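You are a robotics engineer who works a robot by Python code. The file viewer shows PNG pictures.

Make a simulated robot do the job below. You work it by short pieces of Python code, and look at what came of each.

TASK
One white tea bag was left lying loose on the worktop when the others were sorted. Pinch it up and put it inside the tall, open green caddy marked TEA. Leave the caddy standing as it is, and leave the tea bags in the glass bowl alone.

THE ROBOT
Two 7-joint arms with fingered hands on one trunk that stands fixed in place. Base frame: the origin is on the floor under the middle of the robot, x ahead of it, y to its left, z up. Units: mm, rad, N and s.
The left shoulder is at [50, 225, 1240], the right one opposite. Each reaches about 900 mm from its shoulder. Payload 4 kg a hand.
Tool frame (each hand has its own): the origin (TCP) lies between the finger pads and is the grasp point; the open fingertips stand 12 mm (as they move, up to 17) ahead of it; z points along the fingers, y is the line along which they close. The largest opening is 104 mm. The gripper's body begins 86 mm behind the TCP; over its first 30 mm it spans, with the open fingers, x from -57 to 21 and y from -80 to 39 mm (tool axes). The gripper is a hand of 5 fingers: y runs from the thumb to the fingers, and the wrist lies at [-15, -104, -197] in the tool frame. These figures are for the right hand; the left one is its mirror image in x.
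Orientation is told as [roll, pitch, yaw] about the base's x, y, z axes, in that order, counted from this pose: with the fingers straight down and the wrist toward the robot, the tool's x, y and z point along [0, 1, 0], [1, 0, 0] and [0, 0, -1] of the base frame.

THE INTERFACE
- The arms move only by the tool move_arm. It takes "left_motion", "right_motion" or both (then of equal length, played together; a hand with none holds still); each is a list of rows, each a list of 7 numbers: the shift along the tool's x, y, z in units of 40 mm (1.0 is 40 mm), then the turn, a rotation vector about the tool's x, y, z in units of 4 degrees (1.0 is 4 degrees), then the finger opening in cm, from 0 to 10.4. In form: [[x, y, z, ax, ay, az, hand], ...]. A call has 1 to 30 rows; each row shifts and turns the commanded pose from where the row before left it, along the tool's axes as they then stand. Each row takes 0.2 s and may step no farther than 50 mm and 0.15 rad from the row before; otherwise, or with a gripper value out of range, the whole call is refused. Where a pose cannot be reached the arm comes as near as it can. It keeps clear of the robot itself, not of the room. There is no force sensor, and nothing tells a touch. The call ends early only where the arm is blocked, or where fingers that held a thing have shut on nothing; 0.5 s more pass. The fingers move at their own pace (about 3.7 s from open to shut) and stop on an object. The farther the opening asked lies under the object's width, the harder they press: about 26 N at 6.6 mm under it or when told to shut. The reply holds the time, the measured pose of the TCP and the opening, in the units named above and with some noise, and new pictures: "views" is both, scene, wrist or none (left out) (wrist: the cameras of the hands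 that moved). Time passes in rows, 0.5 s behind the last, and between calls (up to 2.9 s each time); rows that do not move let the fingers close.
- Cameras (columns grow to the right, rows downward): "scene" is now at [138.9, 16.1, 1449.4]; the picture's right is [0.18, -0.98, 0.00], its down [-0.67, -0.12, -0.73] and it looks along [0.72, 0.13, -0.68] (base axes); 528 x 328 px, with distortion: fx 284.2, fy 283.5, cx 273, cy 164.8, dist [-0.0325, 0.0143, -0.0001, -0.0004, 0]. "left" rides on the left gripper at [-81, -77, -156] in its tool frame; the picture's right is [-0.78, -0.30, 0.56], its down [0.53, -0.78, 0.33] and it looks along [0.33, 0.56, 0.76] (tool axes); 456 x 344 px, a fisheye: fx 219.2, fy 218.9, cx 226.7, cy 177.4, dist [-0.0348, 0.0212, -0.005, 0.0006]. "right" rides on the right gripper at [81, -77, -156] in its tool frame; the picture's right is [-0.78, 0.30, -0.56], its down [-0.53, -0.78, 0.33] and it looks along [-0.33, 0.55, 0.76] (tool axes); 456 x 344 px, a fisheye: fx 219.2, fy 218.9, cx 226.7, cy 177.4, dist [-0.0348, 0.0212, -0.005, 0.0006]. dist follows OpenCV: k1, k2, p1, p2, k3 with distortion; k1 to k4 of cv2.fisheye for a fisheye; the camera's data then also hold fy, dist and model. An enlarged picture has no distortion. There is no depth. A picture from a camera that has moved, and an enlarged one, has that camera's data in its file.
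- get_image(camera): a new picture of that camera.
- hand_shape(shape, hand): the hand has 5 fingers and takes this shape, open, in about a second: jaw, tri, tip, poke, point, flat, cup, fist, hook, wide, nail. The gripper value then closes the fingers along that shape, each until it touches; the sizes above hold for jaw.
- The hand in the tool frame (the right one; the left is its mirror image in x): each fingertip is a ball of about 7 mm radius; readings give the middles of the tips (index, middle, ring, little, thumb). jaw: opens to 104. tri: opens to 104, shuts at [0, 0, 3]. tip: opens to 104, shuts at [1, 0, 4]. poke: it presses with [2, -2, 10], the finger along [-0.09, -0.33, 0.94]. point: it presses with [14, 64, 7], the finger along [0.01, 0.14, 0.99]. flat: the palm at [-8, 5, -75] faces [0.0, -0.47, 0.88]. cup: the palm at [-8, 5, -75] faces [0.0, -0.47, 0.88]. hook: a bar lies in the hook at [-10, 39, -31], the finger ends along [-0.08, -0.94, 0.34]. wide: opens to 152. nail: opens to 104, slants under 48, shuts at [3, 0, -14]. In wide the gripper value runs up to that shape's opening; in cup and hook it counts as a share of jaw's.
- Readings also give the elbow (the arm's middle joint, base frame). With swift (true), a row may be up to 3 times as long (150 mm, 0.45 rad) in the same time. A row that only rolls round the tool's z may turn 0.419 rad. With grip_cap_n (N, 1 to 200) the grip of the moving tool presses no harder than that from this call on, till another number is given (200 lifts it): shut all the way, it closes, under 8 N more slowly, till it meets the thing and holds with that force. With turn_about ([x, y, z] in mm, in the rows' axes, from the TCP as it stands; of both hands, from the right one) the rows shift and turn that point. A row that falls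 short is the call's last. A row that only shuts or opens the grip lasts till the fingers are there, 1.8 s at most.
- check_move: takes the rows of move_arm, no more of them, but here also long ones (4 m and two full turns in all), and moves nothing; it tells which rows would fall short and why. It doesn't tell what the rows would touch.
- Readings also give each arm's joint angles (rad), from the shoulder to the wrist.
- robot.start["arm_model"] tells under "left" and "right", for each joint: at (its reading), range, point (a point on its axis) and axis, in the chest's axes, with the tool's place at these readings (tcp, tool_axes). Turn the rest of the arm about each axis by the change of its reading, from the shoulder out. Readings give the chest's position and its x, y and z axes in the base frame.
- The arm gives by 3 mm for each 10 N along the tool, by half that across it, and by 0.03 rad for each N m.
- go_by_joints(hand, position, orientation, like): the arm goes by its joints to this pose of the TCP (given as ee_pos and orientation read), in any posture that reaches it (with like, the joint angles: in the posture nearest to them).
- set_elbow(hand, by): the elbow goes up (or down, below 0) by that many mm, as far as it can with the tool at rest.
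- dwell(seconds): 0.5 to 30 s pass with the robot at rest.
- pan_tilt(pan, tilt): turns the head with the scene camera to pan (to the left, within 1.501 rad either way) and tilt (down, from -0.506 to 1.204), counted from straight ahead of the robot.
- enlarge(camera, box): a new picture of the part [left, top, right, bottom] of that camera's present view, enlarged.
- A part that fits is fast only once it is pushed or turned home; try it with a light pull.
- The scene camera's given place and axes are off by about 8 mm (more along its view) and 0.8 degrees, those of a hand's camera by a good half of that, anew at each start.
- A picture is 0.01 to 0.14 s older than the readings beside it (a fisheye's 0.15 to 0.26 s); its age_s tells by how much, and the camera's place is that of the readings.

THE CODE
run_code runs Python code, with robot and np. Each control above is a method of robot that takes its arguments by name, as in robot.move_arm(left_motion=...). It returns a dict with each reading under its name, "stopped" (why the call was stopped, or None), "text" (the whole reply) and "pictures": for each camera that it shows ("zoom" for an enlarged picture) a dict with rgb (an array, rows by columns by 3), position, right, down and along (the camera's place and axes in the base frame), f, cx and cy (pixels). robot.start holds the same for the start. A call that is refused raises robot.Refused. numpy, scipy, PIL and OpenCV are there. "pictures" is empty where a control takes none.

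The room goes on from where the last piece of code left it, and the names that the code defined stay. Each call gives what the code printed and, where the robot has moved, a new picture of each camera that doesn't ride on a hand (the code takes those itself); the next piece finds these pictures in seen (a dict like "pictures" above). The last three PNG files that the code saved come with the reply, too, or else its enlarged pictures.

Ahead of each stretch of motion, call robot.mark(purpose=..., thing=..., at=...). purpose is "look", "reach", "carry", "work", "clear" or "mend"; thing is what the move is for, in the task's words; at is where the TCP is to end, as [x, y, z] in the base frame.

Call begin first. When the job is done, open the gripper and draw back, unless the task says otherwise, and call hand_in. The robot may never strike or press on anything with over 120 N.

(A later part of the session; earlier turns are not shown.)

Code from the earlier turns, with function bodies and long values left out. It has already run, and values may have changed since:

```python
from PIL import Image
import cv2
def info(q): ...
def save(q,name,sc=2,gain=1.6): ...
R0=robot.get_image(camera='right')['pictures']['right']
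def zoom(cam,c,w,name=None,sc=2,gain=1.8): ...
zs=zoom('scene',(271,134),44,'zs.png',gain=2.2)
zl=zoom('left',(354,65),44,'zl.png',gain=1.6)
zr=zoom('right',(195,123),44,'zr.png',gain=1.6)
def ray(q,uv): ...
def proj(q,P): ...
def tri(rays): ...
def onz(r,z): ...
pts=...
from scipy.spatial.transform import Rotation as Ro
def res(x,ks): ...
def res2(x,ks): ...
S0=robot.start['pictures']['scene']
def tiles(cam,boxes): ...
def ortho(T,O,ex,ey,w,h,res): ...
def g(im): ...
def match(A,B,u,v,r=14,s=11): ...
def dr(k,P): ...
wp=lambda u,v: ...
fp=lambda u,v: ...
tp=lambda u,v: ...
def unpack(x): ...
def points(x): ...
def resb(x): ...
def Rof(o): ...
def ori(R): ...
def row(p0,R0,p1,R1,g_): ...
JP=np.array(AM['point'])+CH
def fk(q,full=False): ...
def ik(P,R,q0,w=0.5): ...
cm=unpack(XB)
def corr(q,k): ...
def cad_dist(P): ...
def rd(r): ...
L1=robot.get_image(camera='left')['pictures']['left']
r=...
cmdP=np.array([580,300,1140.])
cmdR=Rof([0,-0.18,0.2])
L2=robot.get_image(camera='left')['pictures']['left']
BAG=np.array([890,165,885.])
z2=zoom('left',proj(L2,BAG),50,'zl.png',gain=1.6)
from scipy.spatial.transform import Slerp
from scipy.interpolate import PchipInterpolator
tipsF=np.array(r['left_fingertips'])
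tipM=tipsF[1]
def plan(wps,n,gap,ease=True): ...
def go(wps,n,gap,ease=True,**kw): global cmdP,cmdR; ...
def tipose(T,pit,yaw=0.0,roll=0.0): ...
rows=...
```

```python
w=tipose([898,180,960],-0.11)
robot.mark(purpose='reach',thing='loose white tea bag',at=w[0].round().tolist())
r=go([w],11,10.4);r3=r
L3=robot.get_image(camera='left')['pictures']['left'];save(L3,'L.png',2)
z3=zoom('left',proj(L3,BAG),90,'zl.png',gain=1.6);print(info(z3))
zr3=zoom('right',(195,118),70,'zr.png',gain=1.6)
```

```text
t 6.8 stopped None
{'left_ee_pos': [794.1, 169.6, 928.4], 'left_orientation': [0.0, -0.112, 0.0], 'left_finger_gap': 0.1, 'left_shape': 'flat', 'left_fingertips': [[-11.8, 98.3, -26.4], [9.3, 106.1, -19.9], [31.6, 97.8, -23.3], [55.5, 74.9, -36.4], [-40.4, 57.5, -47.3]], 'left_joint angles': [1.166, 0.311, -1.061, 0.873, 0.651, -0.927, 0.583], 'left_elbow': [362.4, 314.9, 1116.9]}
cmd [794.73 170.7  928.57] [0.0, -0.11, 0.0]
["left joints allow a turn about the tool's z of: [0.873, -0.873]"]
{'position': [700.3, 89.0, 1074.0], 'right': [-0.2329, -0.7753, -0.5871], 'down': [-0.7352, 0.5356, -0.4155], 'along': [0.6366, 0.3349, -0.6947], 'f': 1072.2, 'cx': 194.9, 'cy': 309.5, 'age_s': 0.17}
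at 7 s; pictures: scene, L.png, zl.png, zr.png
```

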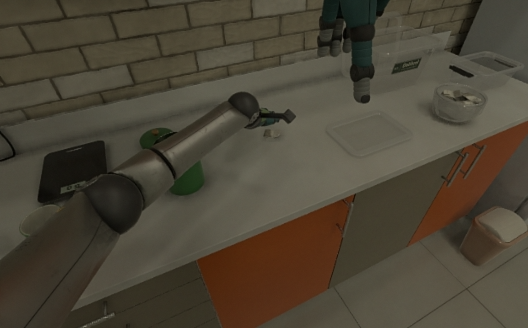

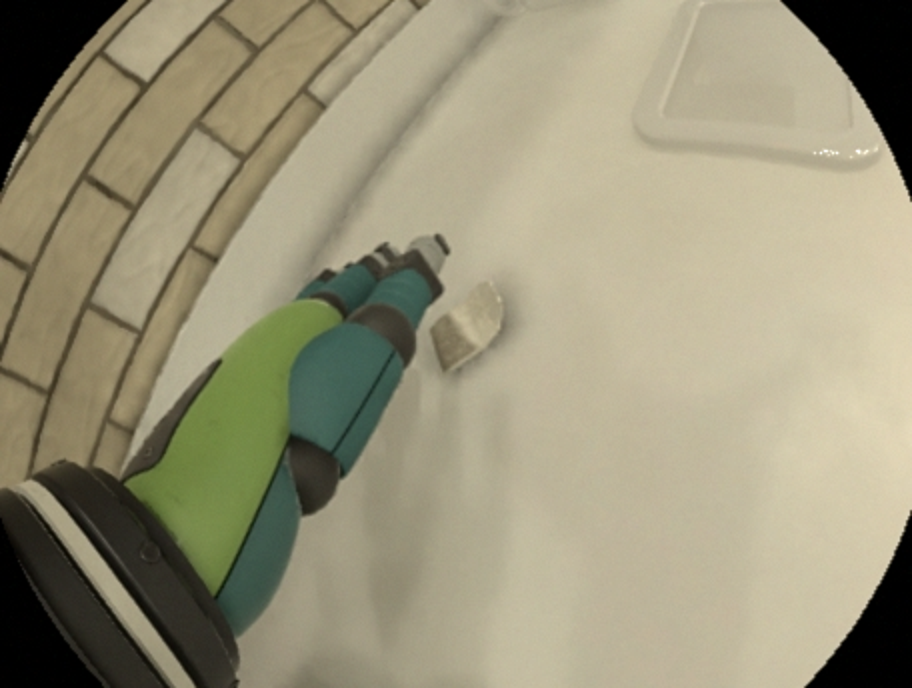

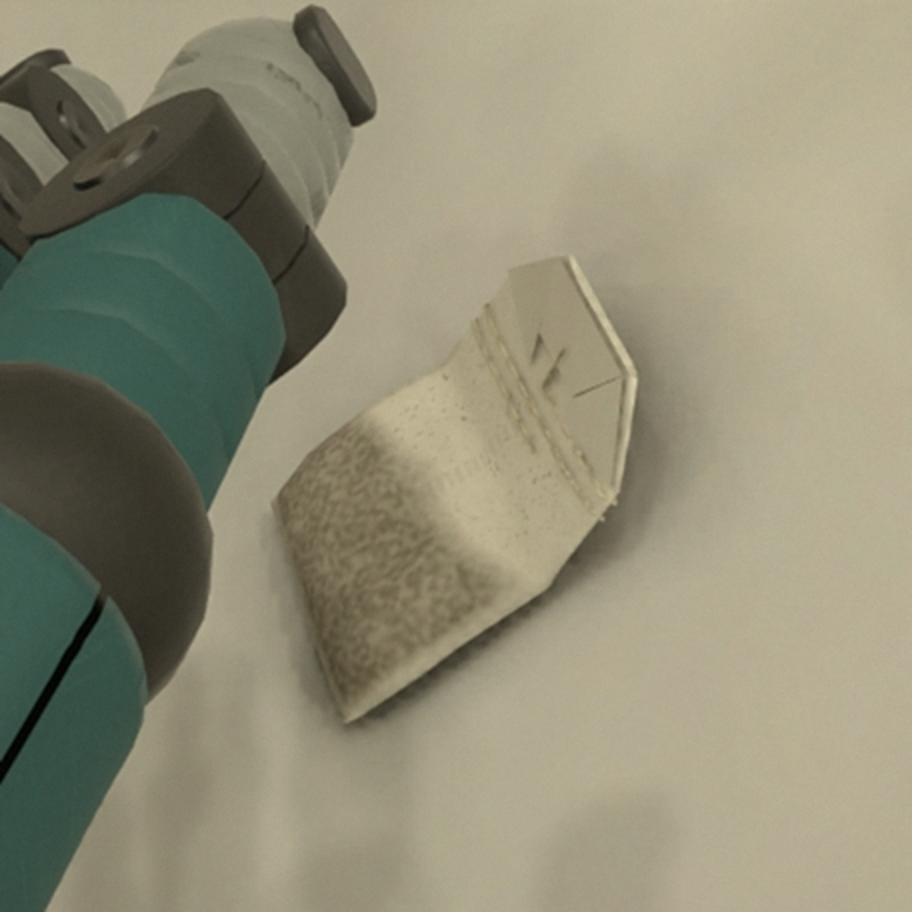

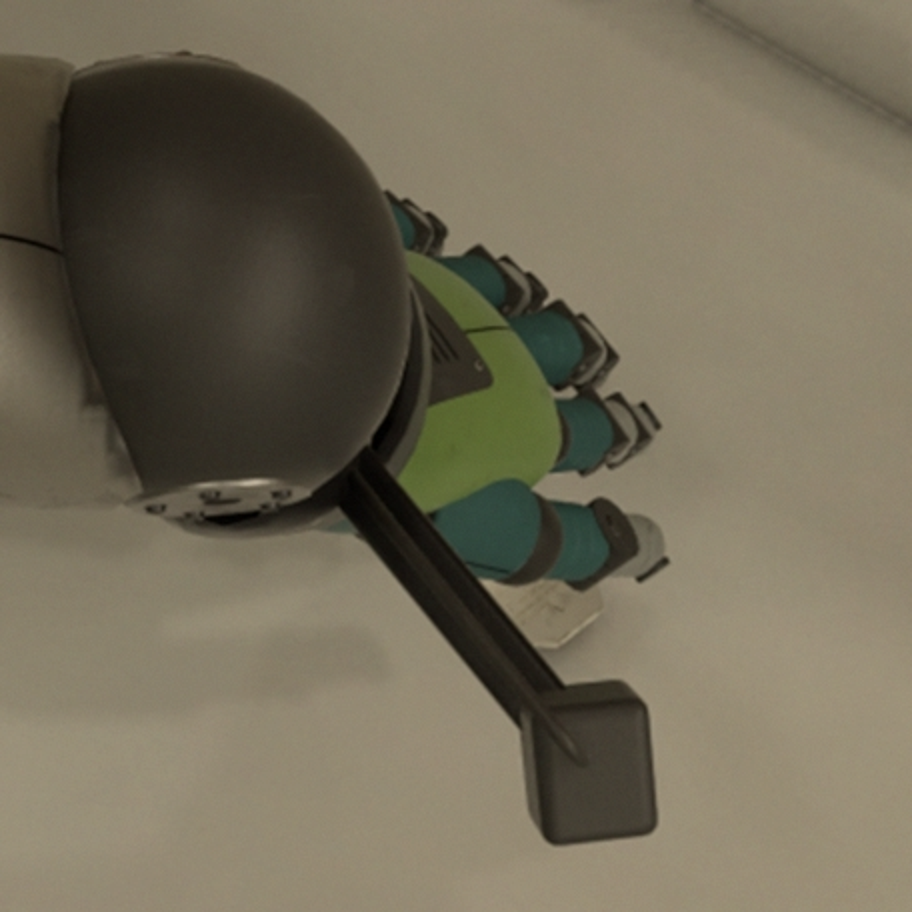

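```python
def axes(q): return np.array([q['right'],q['down'],q['along']]).T
A0=axes(zl);dpc=A0.T@cm['b'][0];dRc=A0.T@cm['b'][1].as_matrix()@A0
def corrL(q):
    q=dict(q);A=axes(q);q['position']=q['position']+A@dpc;B=A@dRc
    q['right'],q['down'],q['along']=B.T;return q
p2={'nearL':(305,662),'farL':(222,520),'tipnear':(616,410),'tipfar':(554,329),'nearMid':(502,567),'string':(580,503),'farMid':(402,417)}
p3={'nearL':(346,724),'farL':(271,503),'tipnear':(638,374),'tipfar':(572,256),'nearMid':(550,588),'string':(616,504),'farMid':(445,366)}
h=lambda p:(p[0]/2-.25,p[1]/2-.25)
for k in p3:
    rs=[ray(corrL(z2),h(p2[k])),ray(corrL(z3),h(p3[k]))]
    if k in pts:
        rs+=[ray(corrL(zl),h(pts[k][1])),ray(corr(zs,'a'),h(pts[k][0])),ray(corr(zr,'c'),h(pts[k][2]))]
    print(k,tri(rs),tri(rs[:3]),tri([ray(z2,h(p2[k])),ray(z3,h(p3[k]))]))
def tipsw(r): return np.array(r['left_ee_pos'])+np.array(r['left_fingertips'])@Rof(r['left_orientation']).T
print(tipsw(r))
for t in tipsw(r): print(proj(corrL(z3),t)*2,proj(z3,t)*2,proj(corr(zr3,'c'),t)*2)
zs3=zoom('scene',(268,122),70,'zs.png',gain=2.2)
for t in tipsw(r): print(proj(corr(zs3,'a'),t)*2)
z3b=zoom('left',proj(L3,BAG),55,'zl.png',gain=1.8)
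```

```text
nearL (array([869.8 , 191.22, 884.32]), [0.7, 0.4, 0.3, 0.5, 0.3]) (array([869.61, 191.21, 884.87]), [0.4, 0.1, 0.6]) (array([865.06, 191.6 , 882.7 ]), [0.1, 0.1])
farL (array([910.76, 192.38, 884.69]), [0.7, 0.8, 0.6, 0.5, 0.5]) (array([910.18, 192.6 , 885.47]), [0.4, 0.5, 0.8]) (array([906.19, 193.32, 882.63]), [0.3, 0.3])
tipnear (array([881.29, 135.12, 893.84]), [0.9, 0.4, 0.5, 0.3, 0.5]) (array([881.4 , 135.12, 894.1 ]), [0.6, 0.1, 0.7]) (array([876.49, 135.72, 892.52]), [0.0, 0.0])
tipfar (array([904.39, 136.26, 894.85]), [0.6, 0.1, 0.4, 0.5, 0.4]) (array([904.26, 136.21, 895.14]), [0.5, 0.0, 0.5]) (array([899.45, 136.89, 893.12]), [0.1, 0.1])
nearMid (array([872.2 , 159.37, 881.89]), [0.9, 0.6, 0.8, 0.2, 0.5]) (array([871.94, 159.57, 882.24]), [1.0, 0.3, 0.7]) (array([865.13, 159.44, 882.53]), [0.1, 0.1])
string (array([871.18, 145.38, 888.72]), [0.6, 0.3, 0.2, 0.3, 0.2]) (array([870.78, 145.52, 889.34]), [0.4, 0.1, 0.3]) (array([865.87, 146.02, 887.57]), [0.0, 0.0])
farMid (array([911.44, 160.74, 886.61]), [0.2, 0.2]) (array([911.44, 160.74, 886.61]), [0.2, 0.2]) (array([906.38, 161.3 , 884.37]), [0.1, 0.1])
[[888.83 157.8  965.62]
 [897.31 178.9  960.03]
 [888.68 201.2  962.48]
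 [864.46 225.1  972.94]
 [845.95 129.2  981.83]]
[ 79.   106.47] [59.62 61.87] [645.26 435.21]
[-36.43 210.15] [-54.93 168.19] [602.86 373.03]
[-188.09  368.1 ] [-206.99  326.32] [533.34 312.45]
[-411.45  606.37] [-431.99  562.46] [432.77 245.78]
[275.37  78.35] [251.51  23.66] [650.58 551.89]
[612.08 200.08]
[521.96 192.4 ]
[410.67 194.81]
[270.96 203.62]
[714.46 258.38]
at 7 s; pictures: zs.png, zl.png
```

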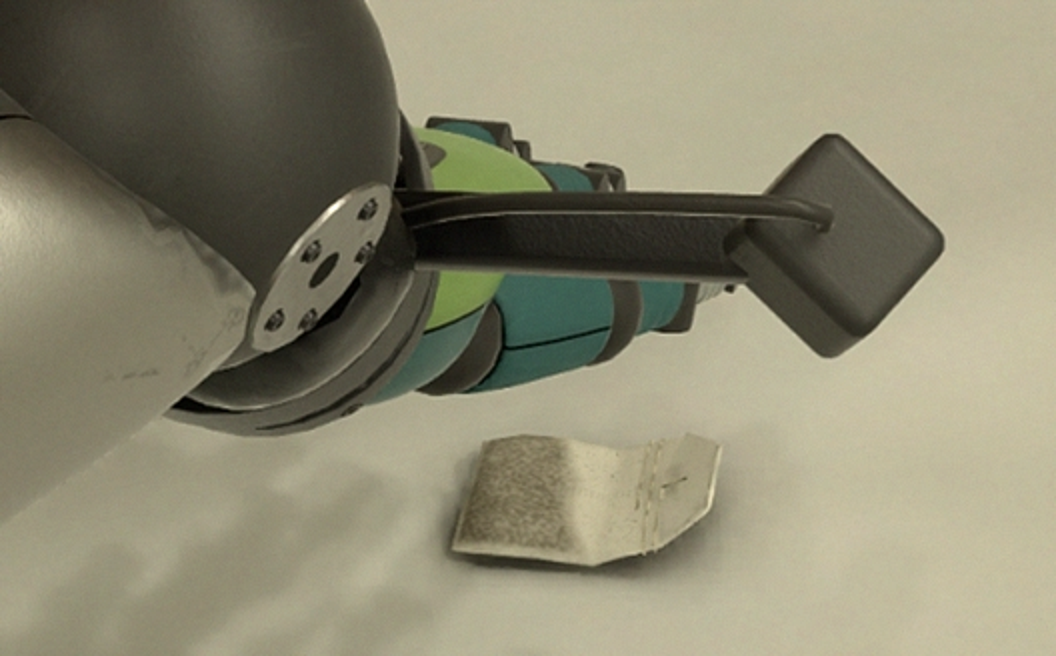

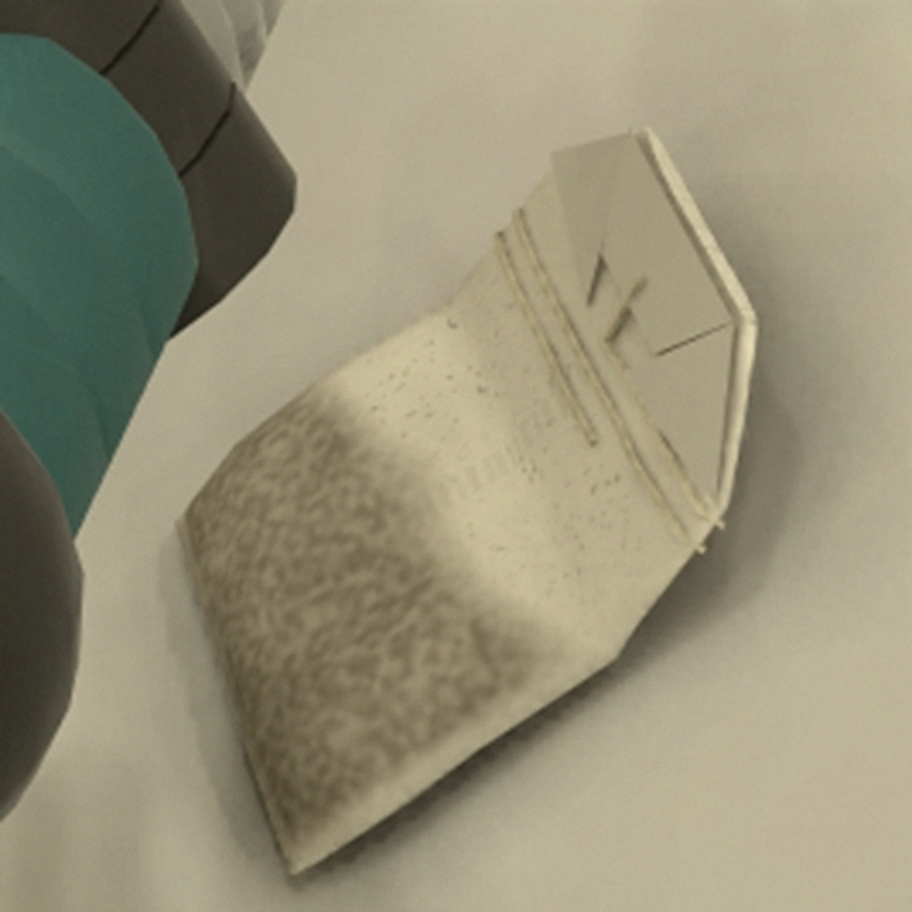

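```python
for yaw,pit,roll in ((-0.25,-0.1,-0.1),(-0.25,-0.08,-0.1),(-0.3,-0.1,-0.1)):
    w=tipose([917,162,888.5],pit,yaw,roll);wr=w[0]+w[1]@np.array([15,-104.5,-197.2])
    print(w[0],wr,np.linalg.norm(wr-JP[1]));print(w[0]+tipsF@w[1].T)
    rows,_,_=plan([tipose([917,163,905],pit,yaw,roll),w,tipose([795,168,888.5],-0.02,yaw,roll)],24,10.4)
    print(robot.check_move(left_motion=rows)['text'].split('\n')[0])
```

```text
[813.76 176.76 859.13] [ 702.74  240.83 1042.44] 682.1645634928292
[[903.62 144.42 896.25]
 [917.   162.   888.5 ]
 [914.46 185.9  888.82]
 [896.7  215.75 894.49]
 [855.47 129.5  915.71]]
every row is in reach
[813.21 176.9  861.21] [ 705.77  240.06 1046.95] 683.756799724505
[[903.77 144.38 896.42]
 [917.   162.   888.5 ]
 [914.47 185.9  888.99]
 [896.83 215.72 895.15]
 [856.01 129.36 916.74]]
left hand would fall short: row 11 (row 11: the arm is stretched; short by 4.0 mm and 0.0 rad; another posture of the arm reaches the last pose)
[814.62 181.9  859.13] [ 706.95  251.44 1042.44] 686.5186028956662
[[902.76 145.11 896.25]
 [917.   162.   888.5 ]
 [915.66 186.   888.82]
 [899.42 216.7  894.49]
 [853.92 132.61 915.71]]
left hand would fall short: row 10 (row 10: the arm is stretched; short by 7.0 mm and 0.0 rad; another posture of the arm reaches the last pose)
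at 7 s; pictures: scene
```

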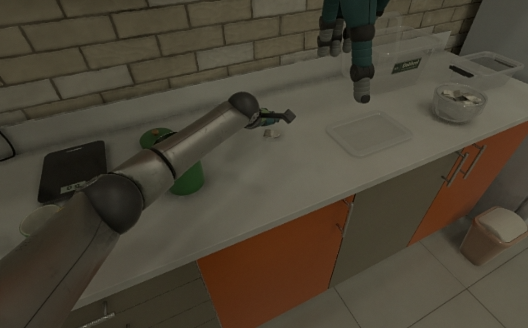

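```python
yaw,pit,roll=-0.18,-0.11,-0.1
w=tipose([916,163,889],pit,yaw,roll);wr=w[0]+w[1]@np.array([15,-104.5,-197.2])
print(np.linalg.norm(wr-JP[1]));print(w[0]+tipsF@w[1].T)
wps=[tipose([915,165,912],pit,yaw+0.02,roll),w]
rows,_,_=plan(wps,7,10.4);c=robot.check_move(left_motion=rows)['text'];print(c)
if c.startswith('every'):
    robot.mark(purpose='reach',thing='loose white tea bag',at=w[0].round().tolist())
    r=go(wps,7,10.4);print(tipsw(r))
    L4=robot.get_image(camera='left')['pictures']['left']
    z4=zoom('left',proj(L4,BAG),110,'zl.png',gain=1.6)
    zs4=zoom('scene',(268,132),50,'zs.png',gain=2.2)
    zr4=zoom('right',(195,120),50,'zr.png',gain=1.6)
```

```text
675.3388554200884
[[903.8  144.54 896.67]
 [916.   163.   889.  ]
 [911.79 186.66 889.24]
 [891.94 215.21 894.66]
 [856.63 126.32 915.69]]
every row is in reach
left fingertips at the last pose, as now bent (base frame): [[903.0, 145.0, 896.0], [916.0, 164.0, 889.0], [912.0, 187.0, 890.0], [893.0, 215.0, 897.0], [856.0, 127.0, 915.0]]
t 8.5 stopped None
{'left_ee_pos': [812.7, 171.0, 858.0], 'left_orientation': [-0.095, -0.111, -0.177], 'left_finger_gap': 0.1, 'left_shape': 'flat', 'left_fingertips': [[-11.8, 98.3, -26.4], [9.3, 106.1, -19.9], [31.6, 97.8, -23.3], [55.5, 74.9, -36.4], [-40.4, 57.5, -47.3]], 'left_joint angles': [1.161, 0.148, -0.922, 0.38, 1.042, -0.641, -0.075], 'left_elbow': [373.1, 258.6, 1109.7]}
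cmd [812.27 170.45 858.59] [-0.1, -0.11, -0.18]
["left joints allow a turn about the tool's z of: [0.0, 0.0]"]
[[904.25 145.23 896.12]
 [916.4  163.77 888.56]
 [912.11 187.42 888.91]
 [892.94 216.28 897.08]
 [857.11 126.76 914.97]]
at 9 s; pictures: scene, zl.png, zs.png, zr.png
```

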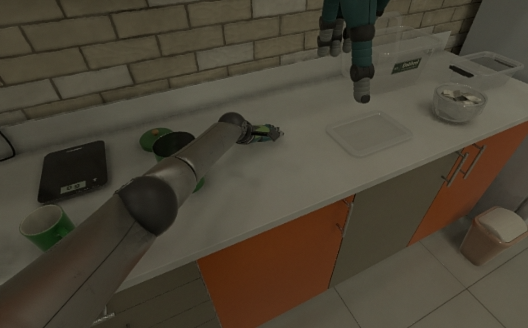

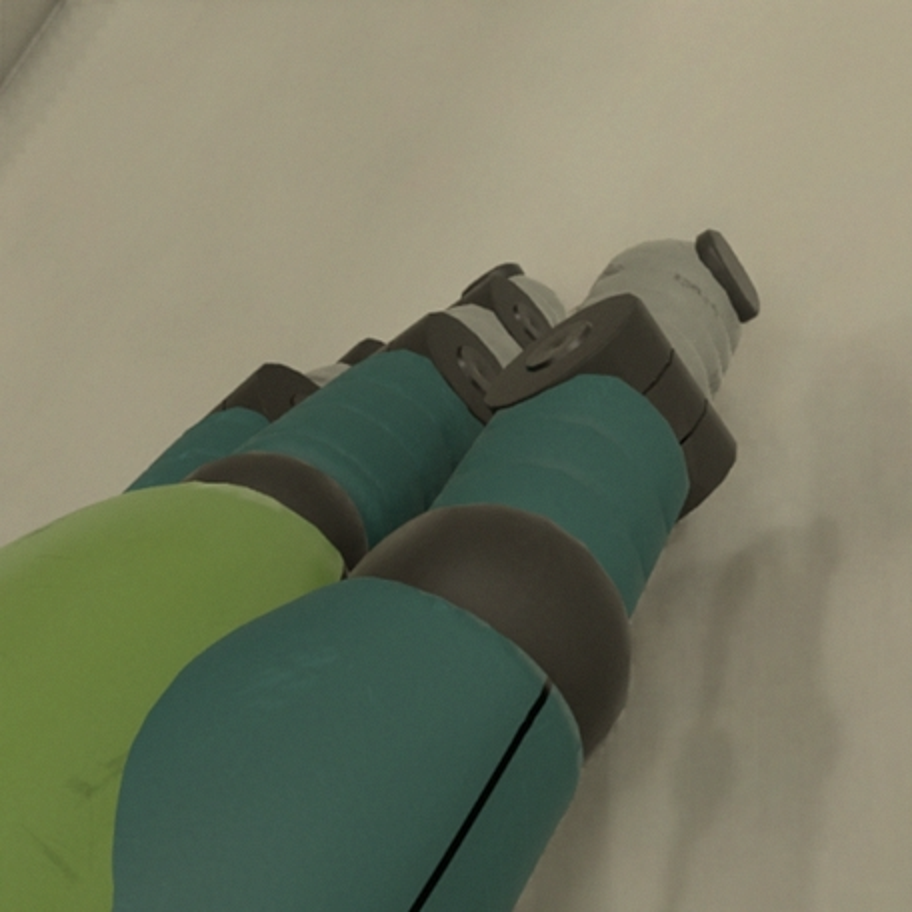

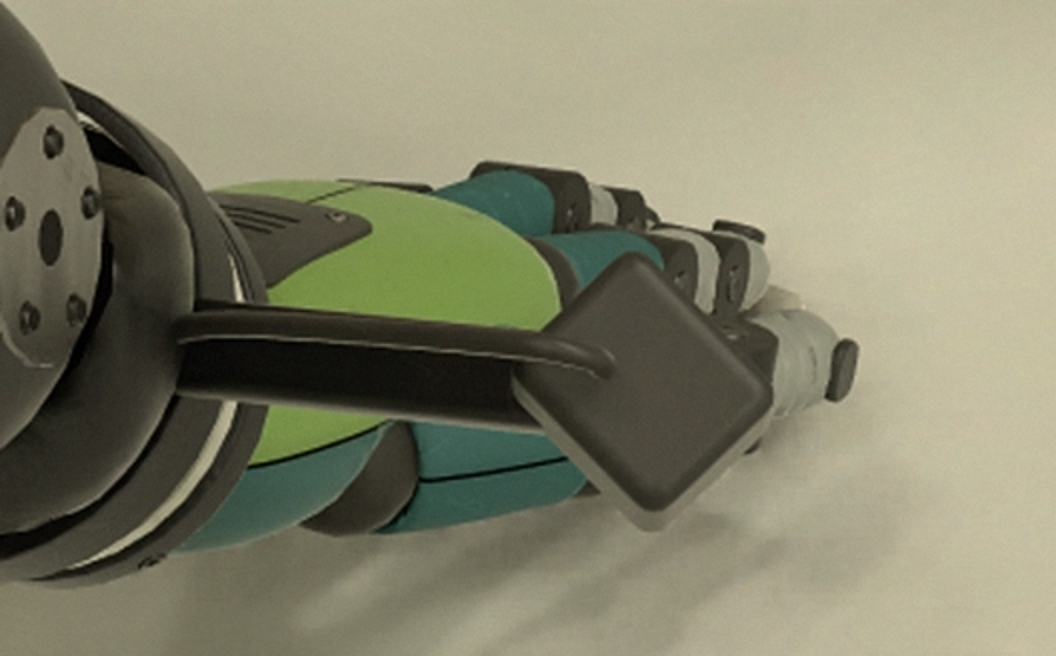

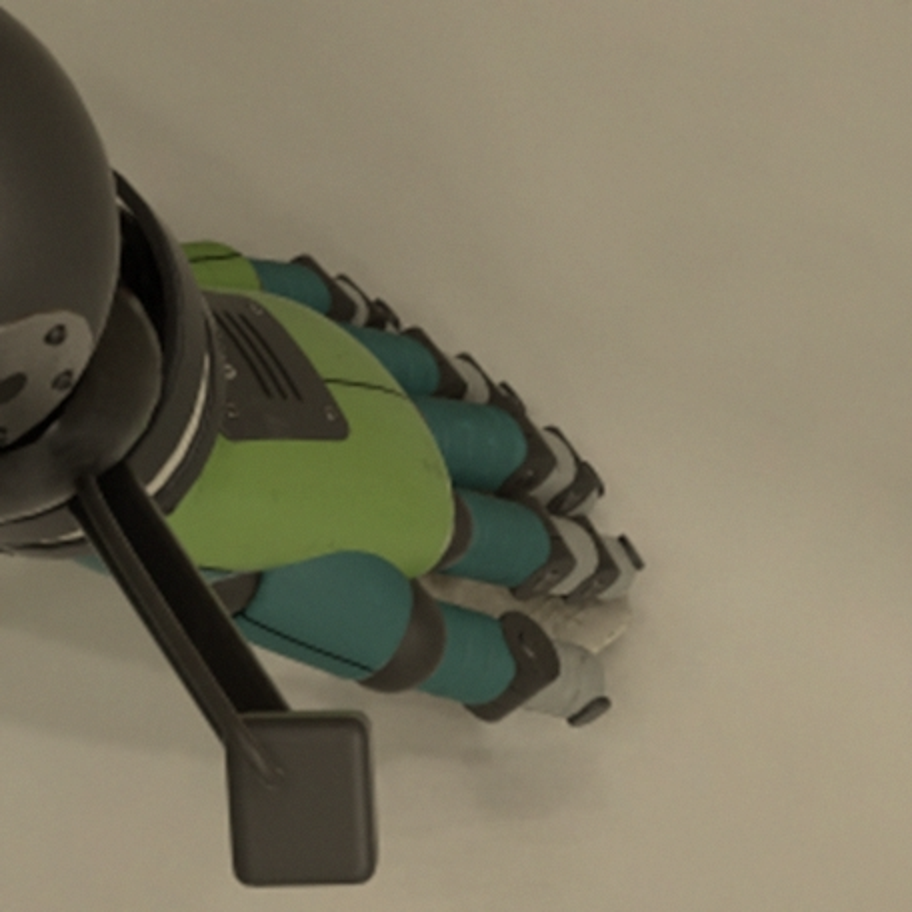

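```python
B0={'nearL':[869.8,191.2,884.3],'farL':[910.8,192.4,884.7],'tipnear':[881.3,135.1,893.8],'tipfar':[904.4,136.3,894.85],'string':[871.2,145.4,888.7]}
def overlay(q,qc,name,P,sc=2,gain=2.0):
    im=np.clip(q['rgb'].astype(float)*gain,0,255).astype(np.uint8);im=cv2.resize(im,None,fx=sc,fy=sc,interpolation=cv2.INTER_CUBIC)
    for p in P:
        u=(proj(qc,p)+.5)*sc-.5;cv2.circle(im,(int(round(u[0])),int(round(u[1]))),4,(255,0,0),1)
    Image.fromarray(im).save(name)
zr4b=zoom('right',(197,125),26);overlay(zr4b,corr(zr4b,'c'),'zr.png',list(B0.values())+list(tipsw(r)))
zs4b=zoom('scene',(276,133),30);overlay(zs4b,corr(zs4b,'a'),'zs.png',list(B0.values()),gain=2.4)
```

```text
at 9 s; pictures: zr.png, zs.png
```

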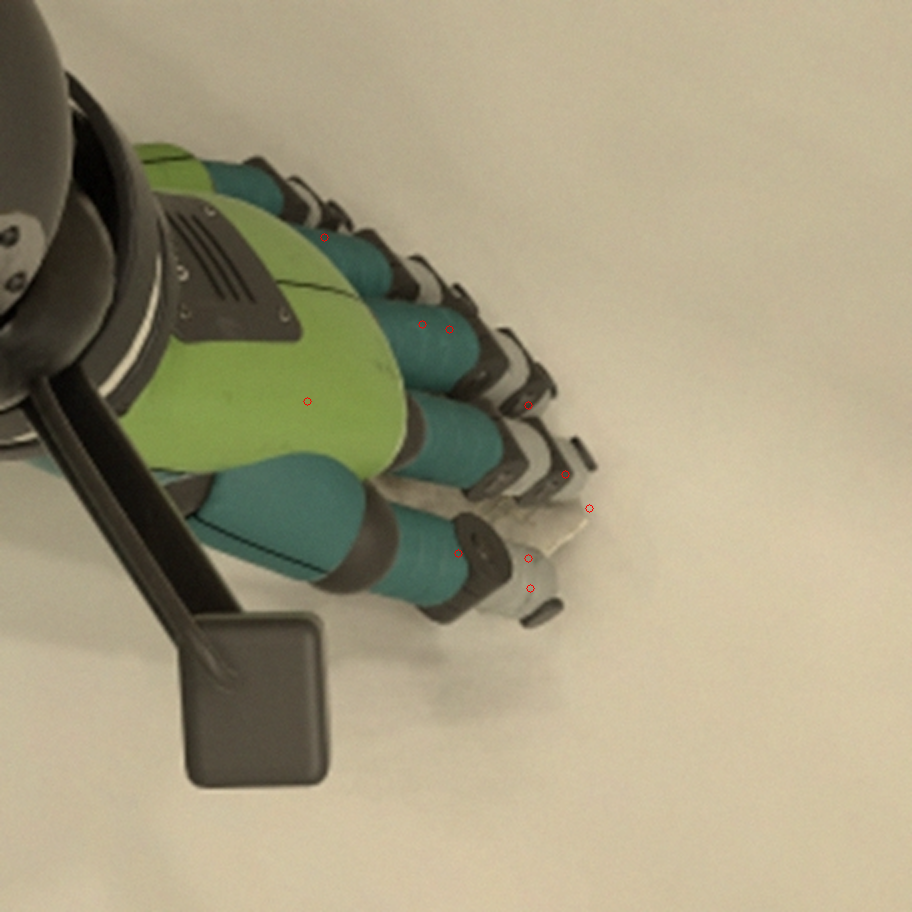

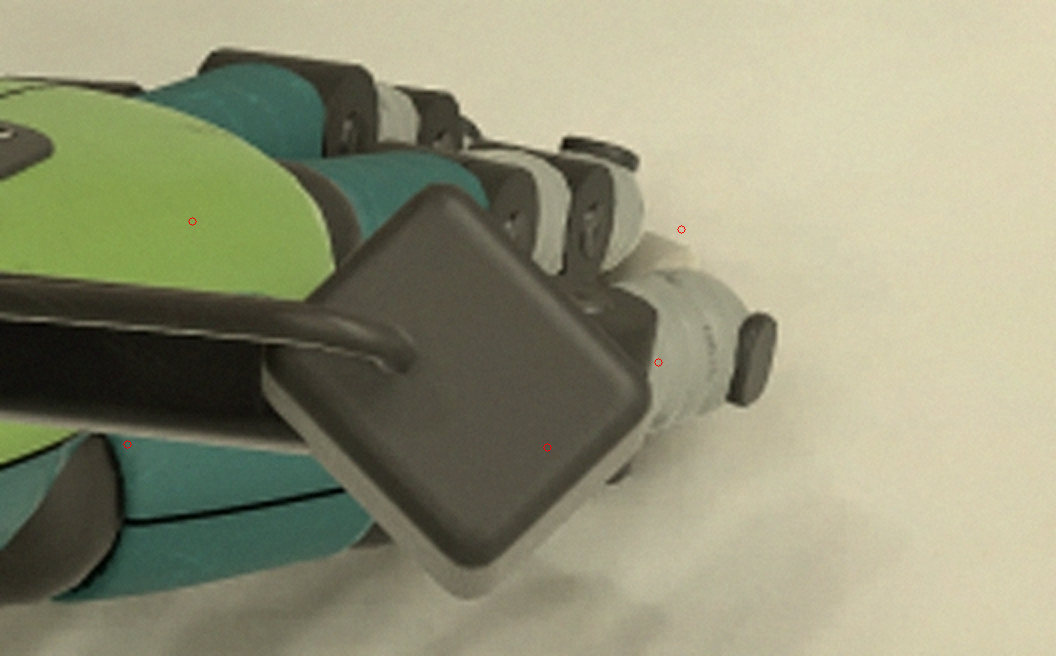

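```python
wend=tipose([790,170,888.3],-0.03,yaw,roll)
robot.mark(purpose='work',thing='loose white tea bag: draw it within pinching reach',at=wend[0].round().tolist())
r=go([tipose([891,164,888.3],-0.07,yaw,roll)],4,10.4);print(tipsw(r))
sh=np.array([-25,1,0])
c=proj(R0,BAG+sh)
zr5=zoom('right',c,40);overlay(zr5,corr(zr5,'c'),'zr.png',np.array(list(B0.values()))+sh)
zs5=zoom('scene',proj(S0,BAG+sh),40);overlay(zs5,corr(zs5,'a'),'zs.png',np.array(list(B0.values()))+sh,gain=2.4)
z5=zoom('left',proj(L4,BAG),110,'zl.png',gain=1.6)
```

```text
t 9.9 stopped None
{'left_ee_pos': [784.8, 173.0, 863.2], 'left_orientation': [-0.098, -0.075, -0.182], 'left_finger_gap': 0.1, 'left_shape': 'flat', 'left_fingertips': [[-11.8, 98.3, -26.4], [9.3, 106.1, -19.9], [31.6, 97.8, -23.3], [55.5, 74.9, -36.4], [-40.4, 57.5, -47.3]], 'left_joint angles': [1.1, 0.29, -1.011, 0.688, 0.974, -0.738, 0.15], 'left_elbow': [357.3, 309.7, 1095.1]}
cmd [786.16 171.65 862.05] [-0.1, -0.07, -0.18]
["left joints allow a turn about the tool's z of: [0.349, -1.047]"]
[[877.53 146.62 897.92]
 [889.49 165.12 889.99]
 [885.34 188.79 890.57]
 [866.63 217.72 899.52]
 [830.99 128.32 918.39]]
at 10 s; pictures: scene, zr.png, zs.png, zl.png
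```

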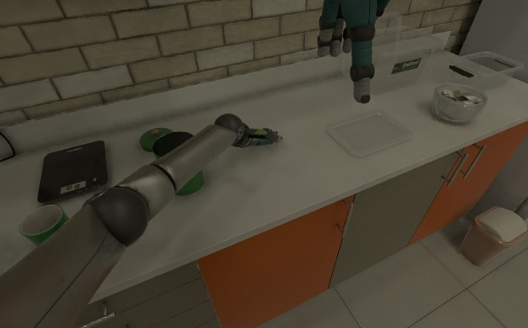

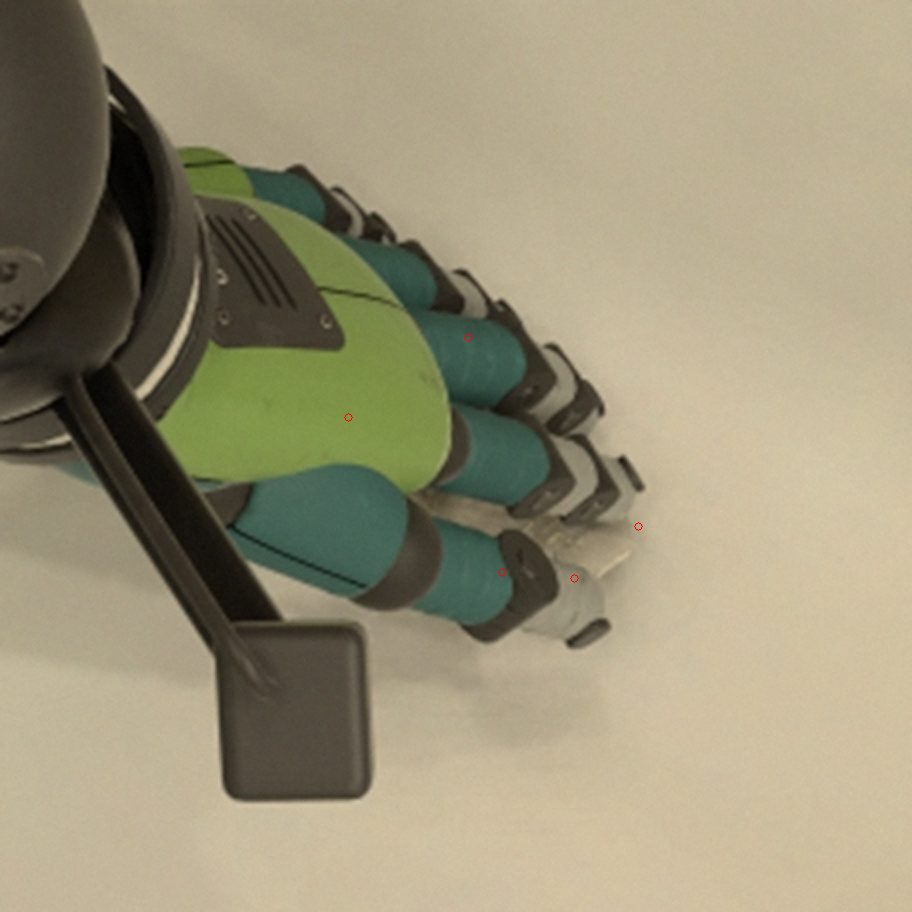

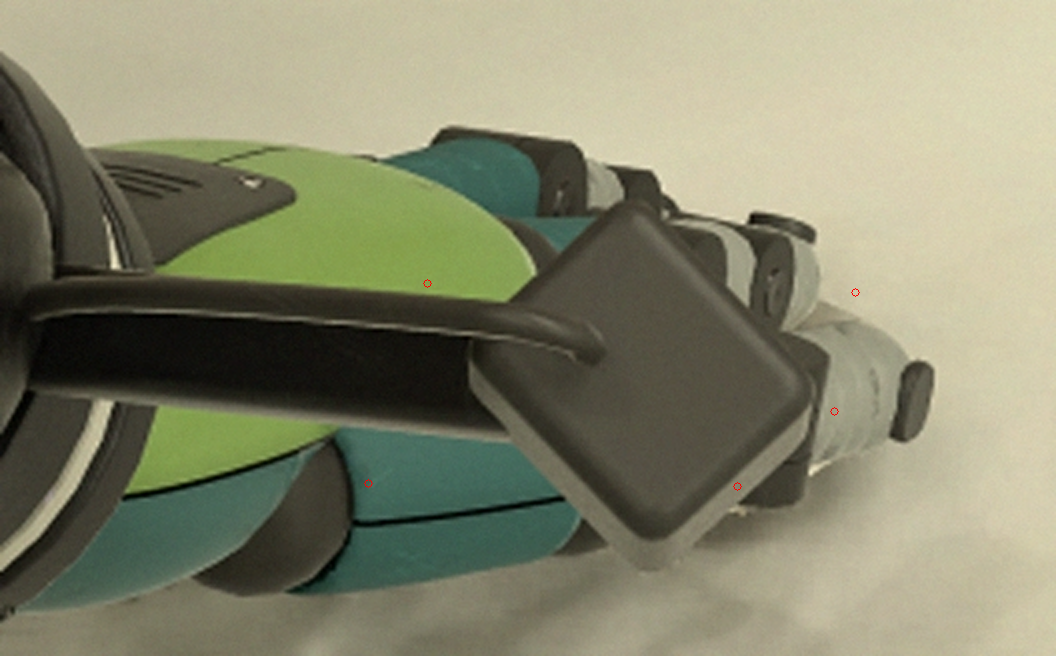

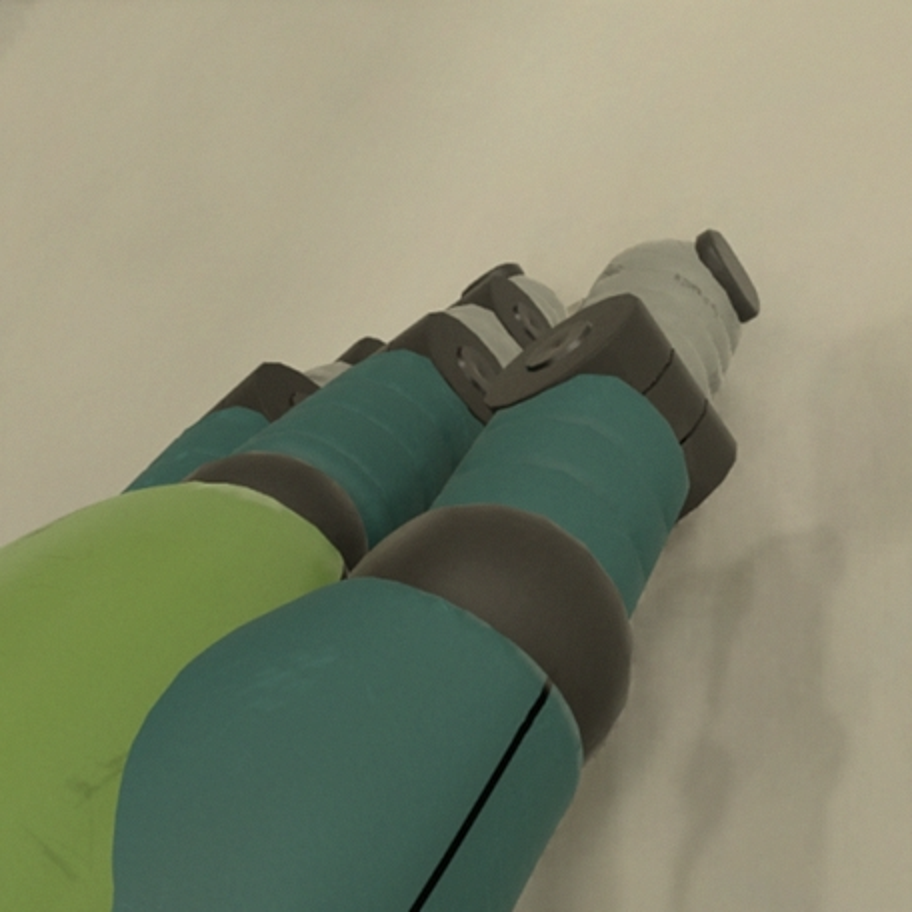

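```python
wend=tipose([795,168,888.3],-0.05,yaw,roll)
robot.mark(purpose='work',thing='loose white tea bag: draw it within pinching reach',at=wend[0].round().tolist())
r=go([wend],9,10.4);print(tipsw(r))
BAG=np.array([769,170,885.])
robot.mark(purpose='reach',thing='loose white tea bag',at=[769,178,892])
r=go([(cmdP+[2,0,22],cmdR),(np.array([762,178,935.]),Rof([0,-0.02,-0.03]))],7,10.4);print(tipsw(r))
L6=robot.get_image(camera='left')['pictures']['left'];save(L6,'L.png',2)
z6=zoom('left',proj(L6,BAG),90,'zl.png',gain=1.7)
zs6=zoom('scene',proj(S0,BAG),50,'zs.png',gain=2.2)
```

```text
t 12.0 stopped None
{'left_ee_pos': [689.8, 174.7, 864.6], 'left_orientation': [-0.096, -0.053, -0.178], 'left_finger_gap': 0.1, 'left_shape': 'flat', 'left_fingertips': [[-11.8, 98.3, -26.4], [9.3, 106.1, -19.9], [31.6, 97.8, -23.3], [55.5, 74.9, -36.4], [-40.4, 57.5, -47.3]], 'left_joint angles': [0.916, 0.562, -1.014, 1.306, 0.768, -0.906, 0.52], 'left_elbow': [300.7, 396.7, 1060.3]}
cmd [689.66 175.74 864.15] [-0.1, -0.05, -0.18]
["left joints allow a turn about the tool's z of: [1.396, -1.92]"]
[[783.35 148.51 897.18]
 [795.07 167.11 889.11]
 [790.83 190.75 889.92]
 [772.2  219.55 899.44]
 [737.34 129.89 918.53]]
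t 13.7 stopped None
{'left_ee_pos': [761.6, 178.0, 935.1], 'left_orientation': [0.0, -0.021, -0.026], 'left_finger_gap': 0.1, 'left_shape': 'flat', 'left_fingertips': [[-11.8, 98.3, -26.4], [9.3, 106.1, -19.9], [31.6, 97.8, -23.3], [55.5, 74.9, -36.4], [-40.4, 57.5, -47.3]], 'left_joint angles': [1.145, 0.379, -1.03, 1.009, 0.714, -1.063, 0.543], 'left_elbow': [355.2, 339.2, 1110.0]}
cmd [762. 178. 935.] [0.0, -0.02, -0.03]
["left joints allow a turn about the tool's z of: [0.873, -1.222]"]
[[858.98 163.66 963.56]
 [867.46 184.55 957.22]
 [859.68 207.06 960.45]
 [837.14 231.55 973.06]
 [817.02 136.14 983.6 ]]
at 14 s; pictures: scene, L.png, zl.png, zs.png
```

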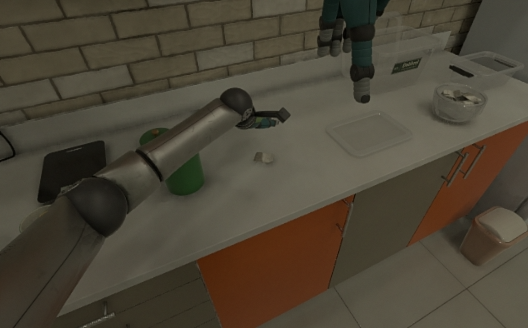

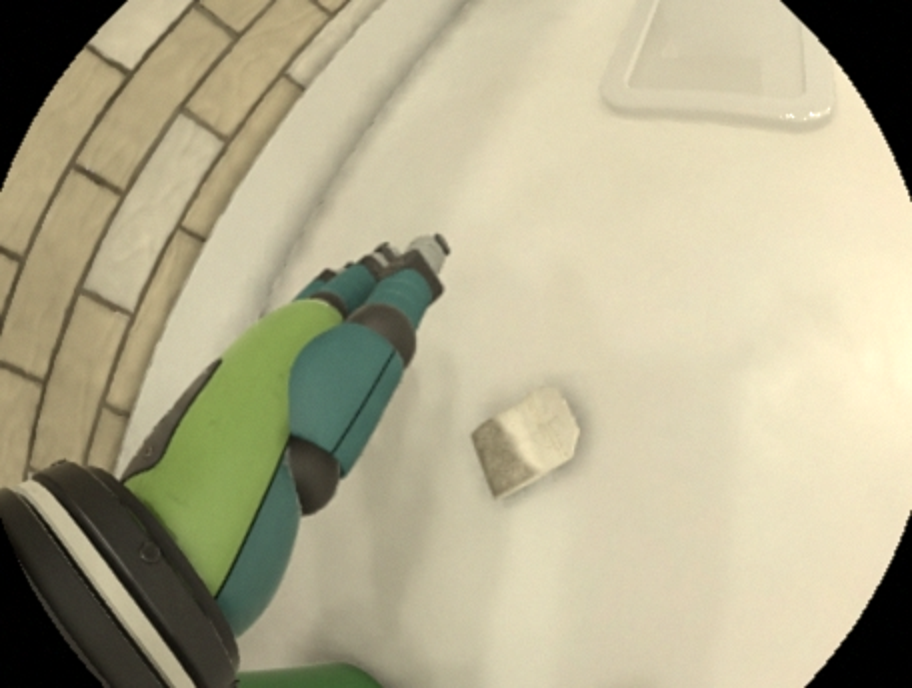

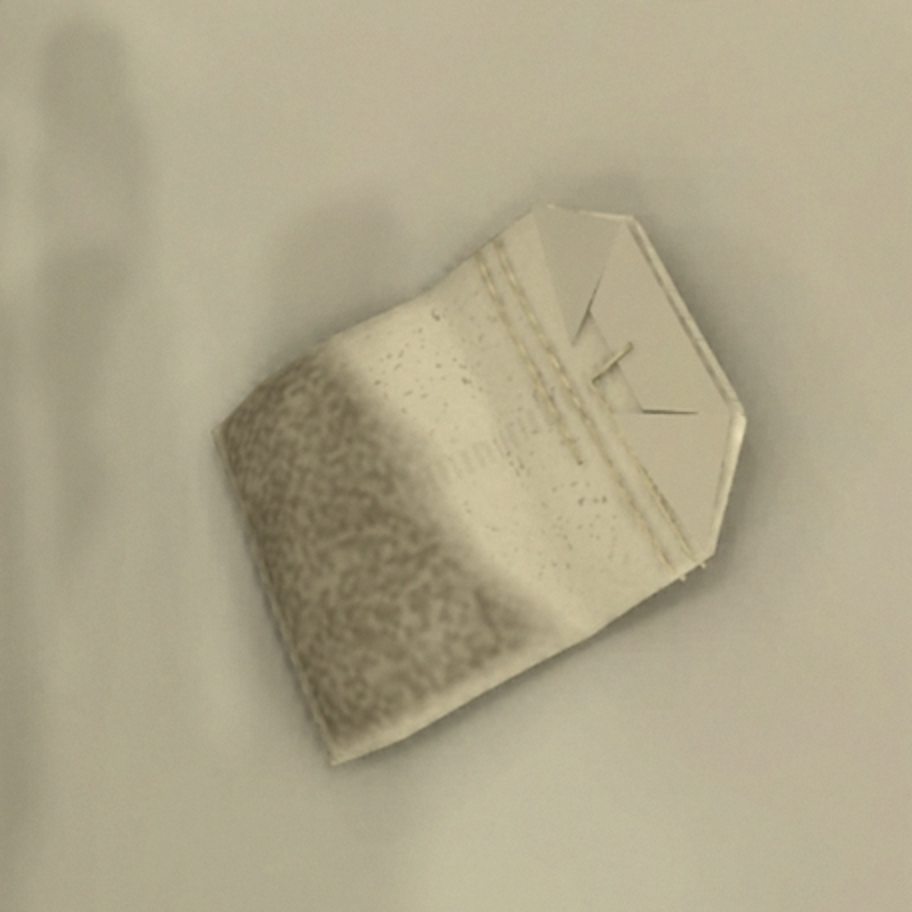

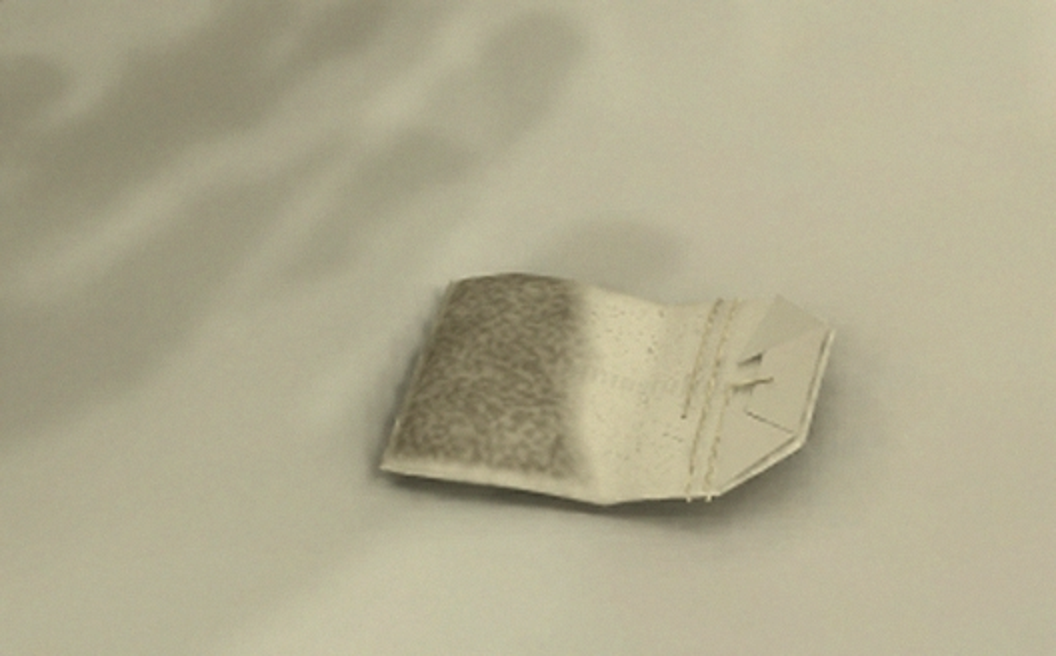

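```python
p6={'nearL':[(332,766),(380,469)],'farL':[(213,430),(450,282)],'tipnear':[(746,417),(803,445)],'tipfar':[(635,216),(834,330)],'nearMid':[(600,631),(606,505)],'string':[(704,568),(709,500)],'farMid':[(424,294),(668,304)],'farstring':[(497,238),(737,299)],'spot':[(436,315),(662,314)]}
B6={}
for k,v in p6.items():
    B6[k],e=tri([ray(corrL(z6),h(v[0])),ray(corr(zs6,'a'),h(v[1]))]);print(k,B6[k],e,onz(ray(corrL(z6),h(v[0])),884.5))
ims=[]
for q in (corrL(z6),corr(zs6,'a')):
    im=ortho([q],[800,210,886],[0,-1,0],[-1,0,0],700,560,0.125);ims.append(im)
Image.fromarray(np.clip(np.hstack([ims[0]*1.7,ims[1]*2.2]),0,255).astype(np.uint8)).save('a.png')
ga,gb=g(ims[0]),g(ims[1])
for u in (150,190,230,270):
    o=[]
    for v in (130,170,220,270,320,360):
        m=match(ga,gb,u,v,22,36)
        if m and m[2]>0.5:
            Pa=np.array([800-v*.125,210-u*.125,886]);Pb=np.array([800-m[1]*.125,210-m[0]*.125,886])
            oa,ob=corrL(z6)['position'],corr(zs6,'a')['position']
            P,e=tri([(oa,(Pa-oa)/np.linalg.norm(Pa-oa)),(ob,(Pb-ob)/np.linalg.norm(Pb-ob))]);o.append(P.round(1).tolist()+[e[0]])
    print(o)
```

```text
nearL [746.64 195.73 885.16] [0.7, 0.7] [747.07 196.76 884.5 ]
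farL [789.12 195.23 884.33] [0.6, 0.6] [789.28 195.75 884.5 ]
tipnear [755.4  136.71 890.54] [0.5, 0.5] [757.63 138.38 884.5 ]
tipfar [780.7  136.72 890.32] [0.4, 0.4] [783.58 138.23 884.5 ]
nearMid [746.07 162.73 883.46] [0.1, 0.1] [745.76 162.54 884.5 ]
string [745.21 148.28 887.58] [0.6, 0.6] [746.23 149.68 884.5 ]
farMid [789.06 163.15 884.8 ] [0.9, 0.9] [789.45 164.19 884.5 ]
farstring [789.19 152.42 886.82] [0.3, 0.3] [790.47 153.37 884.5 ]
spot [785.66 163.02 885.58] [0.6, 0.6] [786.35 163.96 884.5 ]
[[782.3, 189.5, 888.4, 0.6], [777.0, 189.2, 889.1, 0.6], [770.9, 189.3, 889.1, 0.6], [764.6, 189.1, 889.5, 0.6], [758.4, 189.0, 889.7, 0.6], [753.8, 189.4, 889.0, 0.5]]
[[781.9, 184.3, 889.2, 0.6], [776.8, 184.1, 889.6, 0.6], [770.6, 184.0, 889.8, 0.6], [764.6, 184.1, 889.6, 0.6], [758.3, 184.0, 889.9, 0.6], [753.5, 184.1, 889.7, 0.5]]
[[782.1, 179.4, 889.0, 0.6], [776.8, 179.2, 889.6, 0.6], [770.8, 179.3, 889.3, 0.6], [764.9, 179.5, 889.0, 0.6], [758.6, 179.4, 889.2, 0.6], [753.7, 179.4, 889.1, 0.5]]
[[782.2, 174.6, 888.7, 0.6], [777.0, 174.4, 889.2, 0.6], [770.9, 174.5, 889.2, 0.6], [765.0, 174.7, 888.7, 0.6], [758.9, 174.7, 888.6, 0.5], [754.0, 174.8, 888.5, 0.5]]
at 14 s; pictures: a.png
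```

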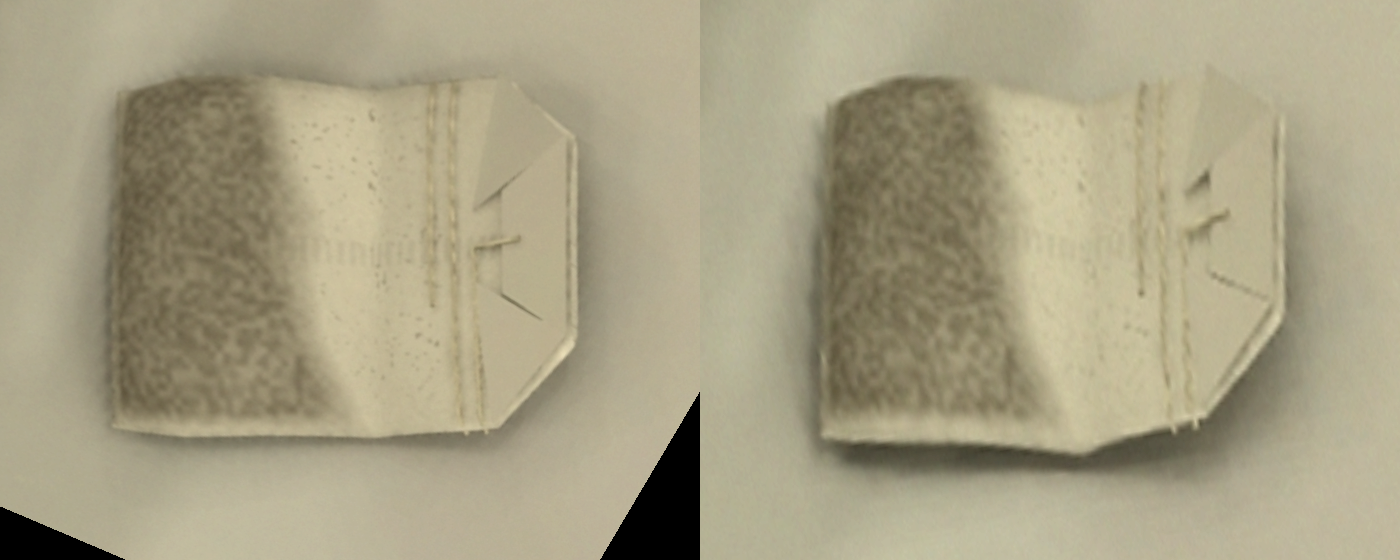

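```python
robot.mark(purpose='reach',thing='loose white tea bag',at=[768,180,897])
r=robot.hand_shape(shape='tri',hand='left');rd(r)
r=go([(np.array([768,180,908.]),Rof([0,0,0]))],7,6.0);print(tipsw(r))
L7=robot.get_image(camera='left')['pictures']['left']
z7=zoom('left',proj(L7,[768,178,890]),130,'zl.png',gain=1.7)
zs7=zoom('scene',proj(S0,[768,175,900]),50,'zs.png',gain=2.2)
```

```text
t 14.6 stopped None
{'left_ee_pos': [761.3, 178.0, 934.9], 'left_orientation': [-0.001, -0.023, -0.029], 'left_finger_gap': 99.0, 'left_shape': 'tri', 'left_fingertips': [[-8.5, 56.0, 4.4], [9.4, 61.8, 3.5], [25.4, -7.6, -50.0], [38.1, -7.8, -56.0], [-8.6, -53.0, 3.4]], 'left_joint angles': [1.143, 0.38, -1.03, 1.012, 0.712, -1.063, 0.546], 'left_elbow': [355.1, 339.6, 1110.9]}
t 16.4 stopped None
{'left_ee_pos': [767.2, 180.2, 906.9], 'left_orientation': [0.001, -0.003, -0.005], 'left_finger_gap': 58.6, 'left_shape': 'tri', 'left_fingertips': [[-7.6, 35.4, 4.2], [8.2, 36.2, 2.6], [24.0, -6.9, -55.6], [37.5, -7.7, -62.4], [0.2, -38.1, 3.5]], 'left_joint angles': [1.131, 0.337, -1.031, 0.911, 0.702, -1.019, 0.534], 'left_elbow': [360.1, 329.4, 1107.8]}
cmd [768. 180. 908.] [0.0, 0.0, 0.0]
["left joints allow a turn about the tool's z of: [0.873, -1.047]"]
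[[802.57 172.43 902.8 ]
 [803.45 188.22 904.42]
 [760.25 204.18 962.5 ]
 [759.5  217.68 969.31]
 [729.11 180.59 903.29]]
at 16 s; pictures: scene, zl.png, zs.png
```

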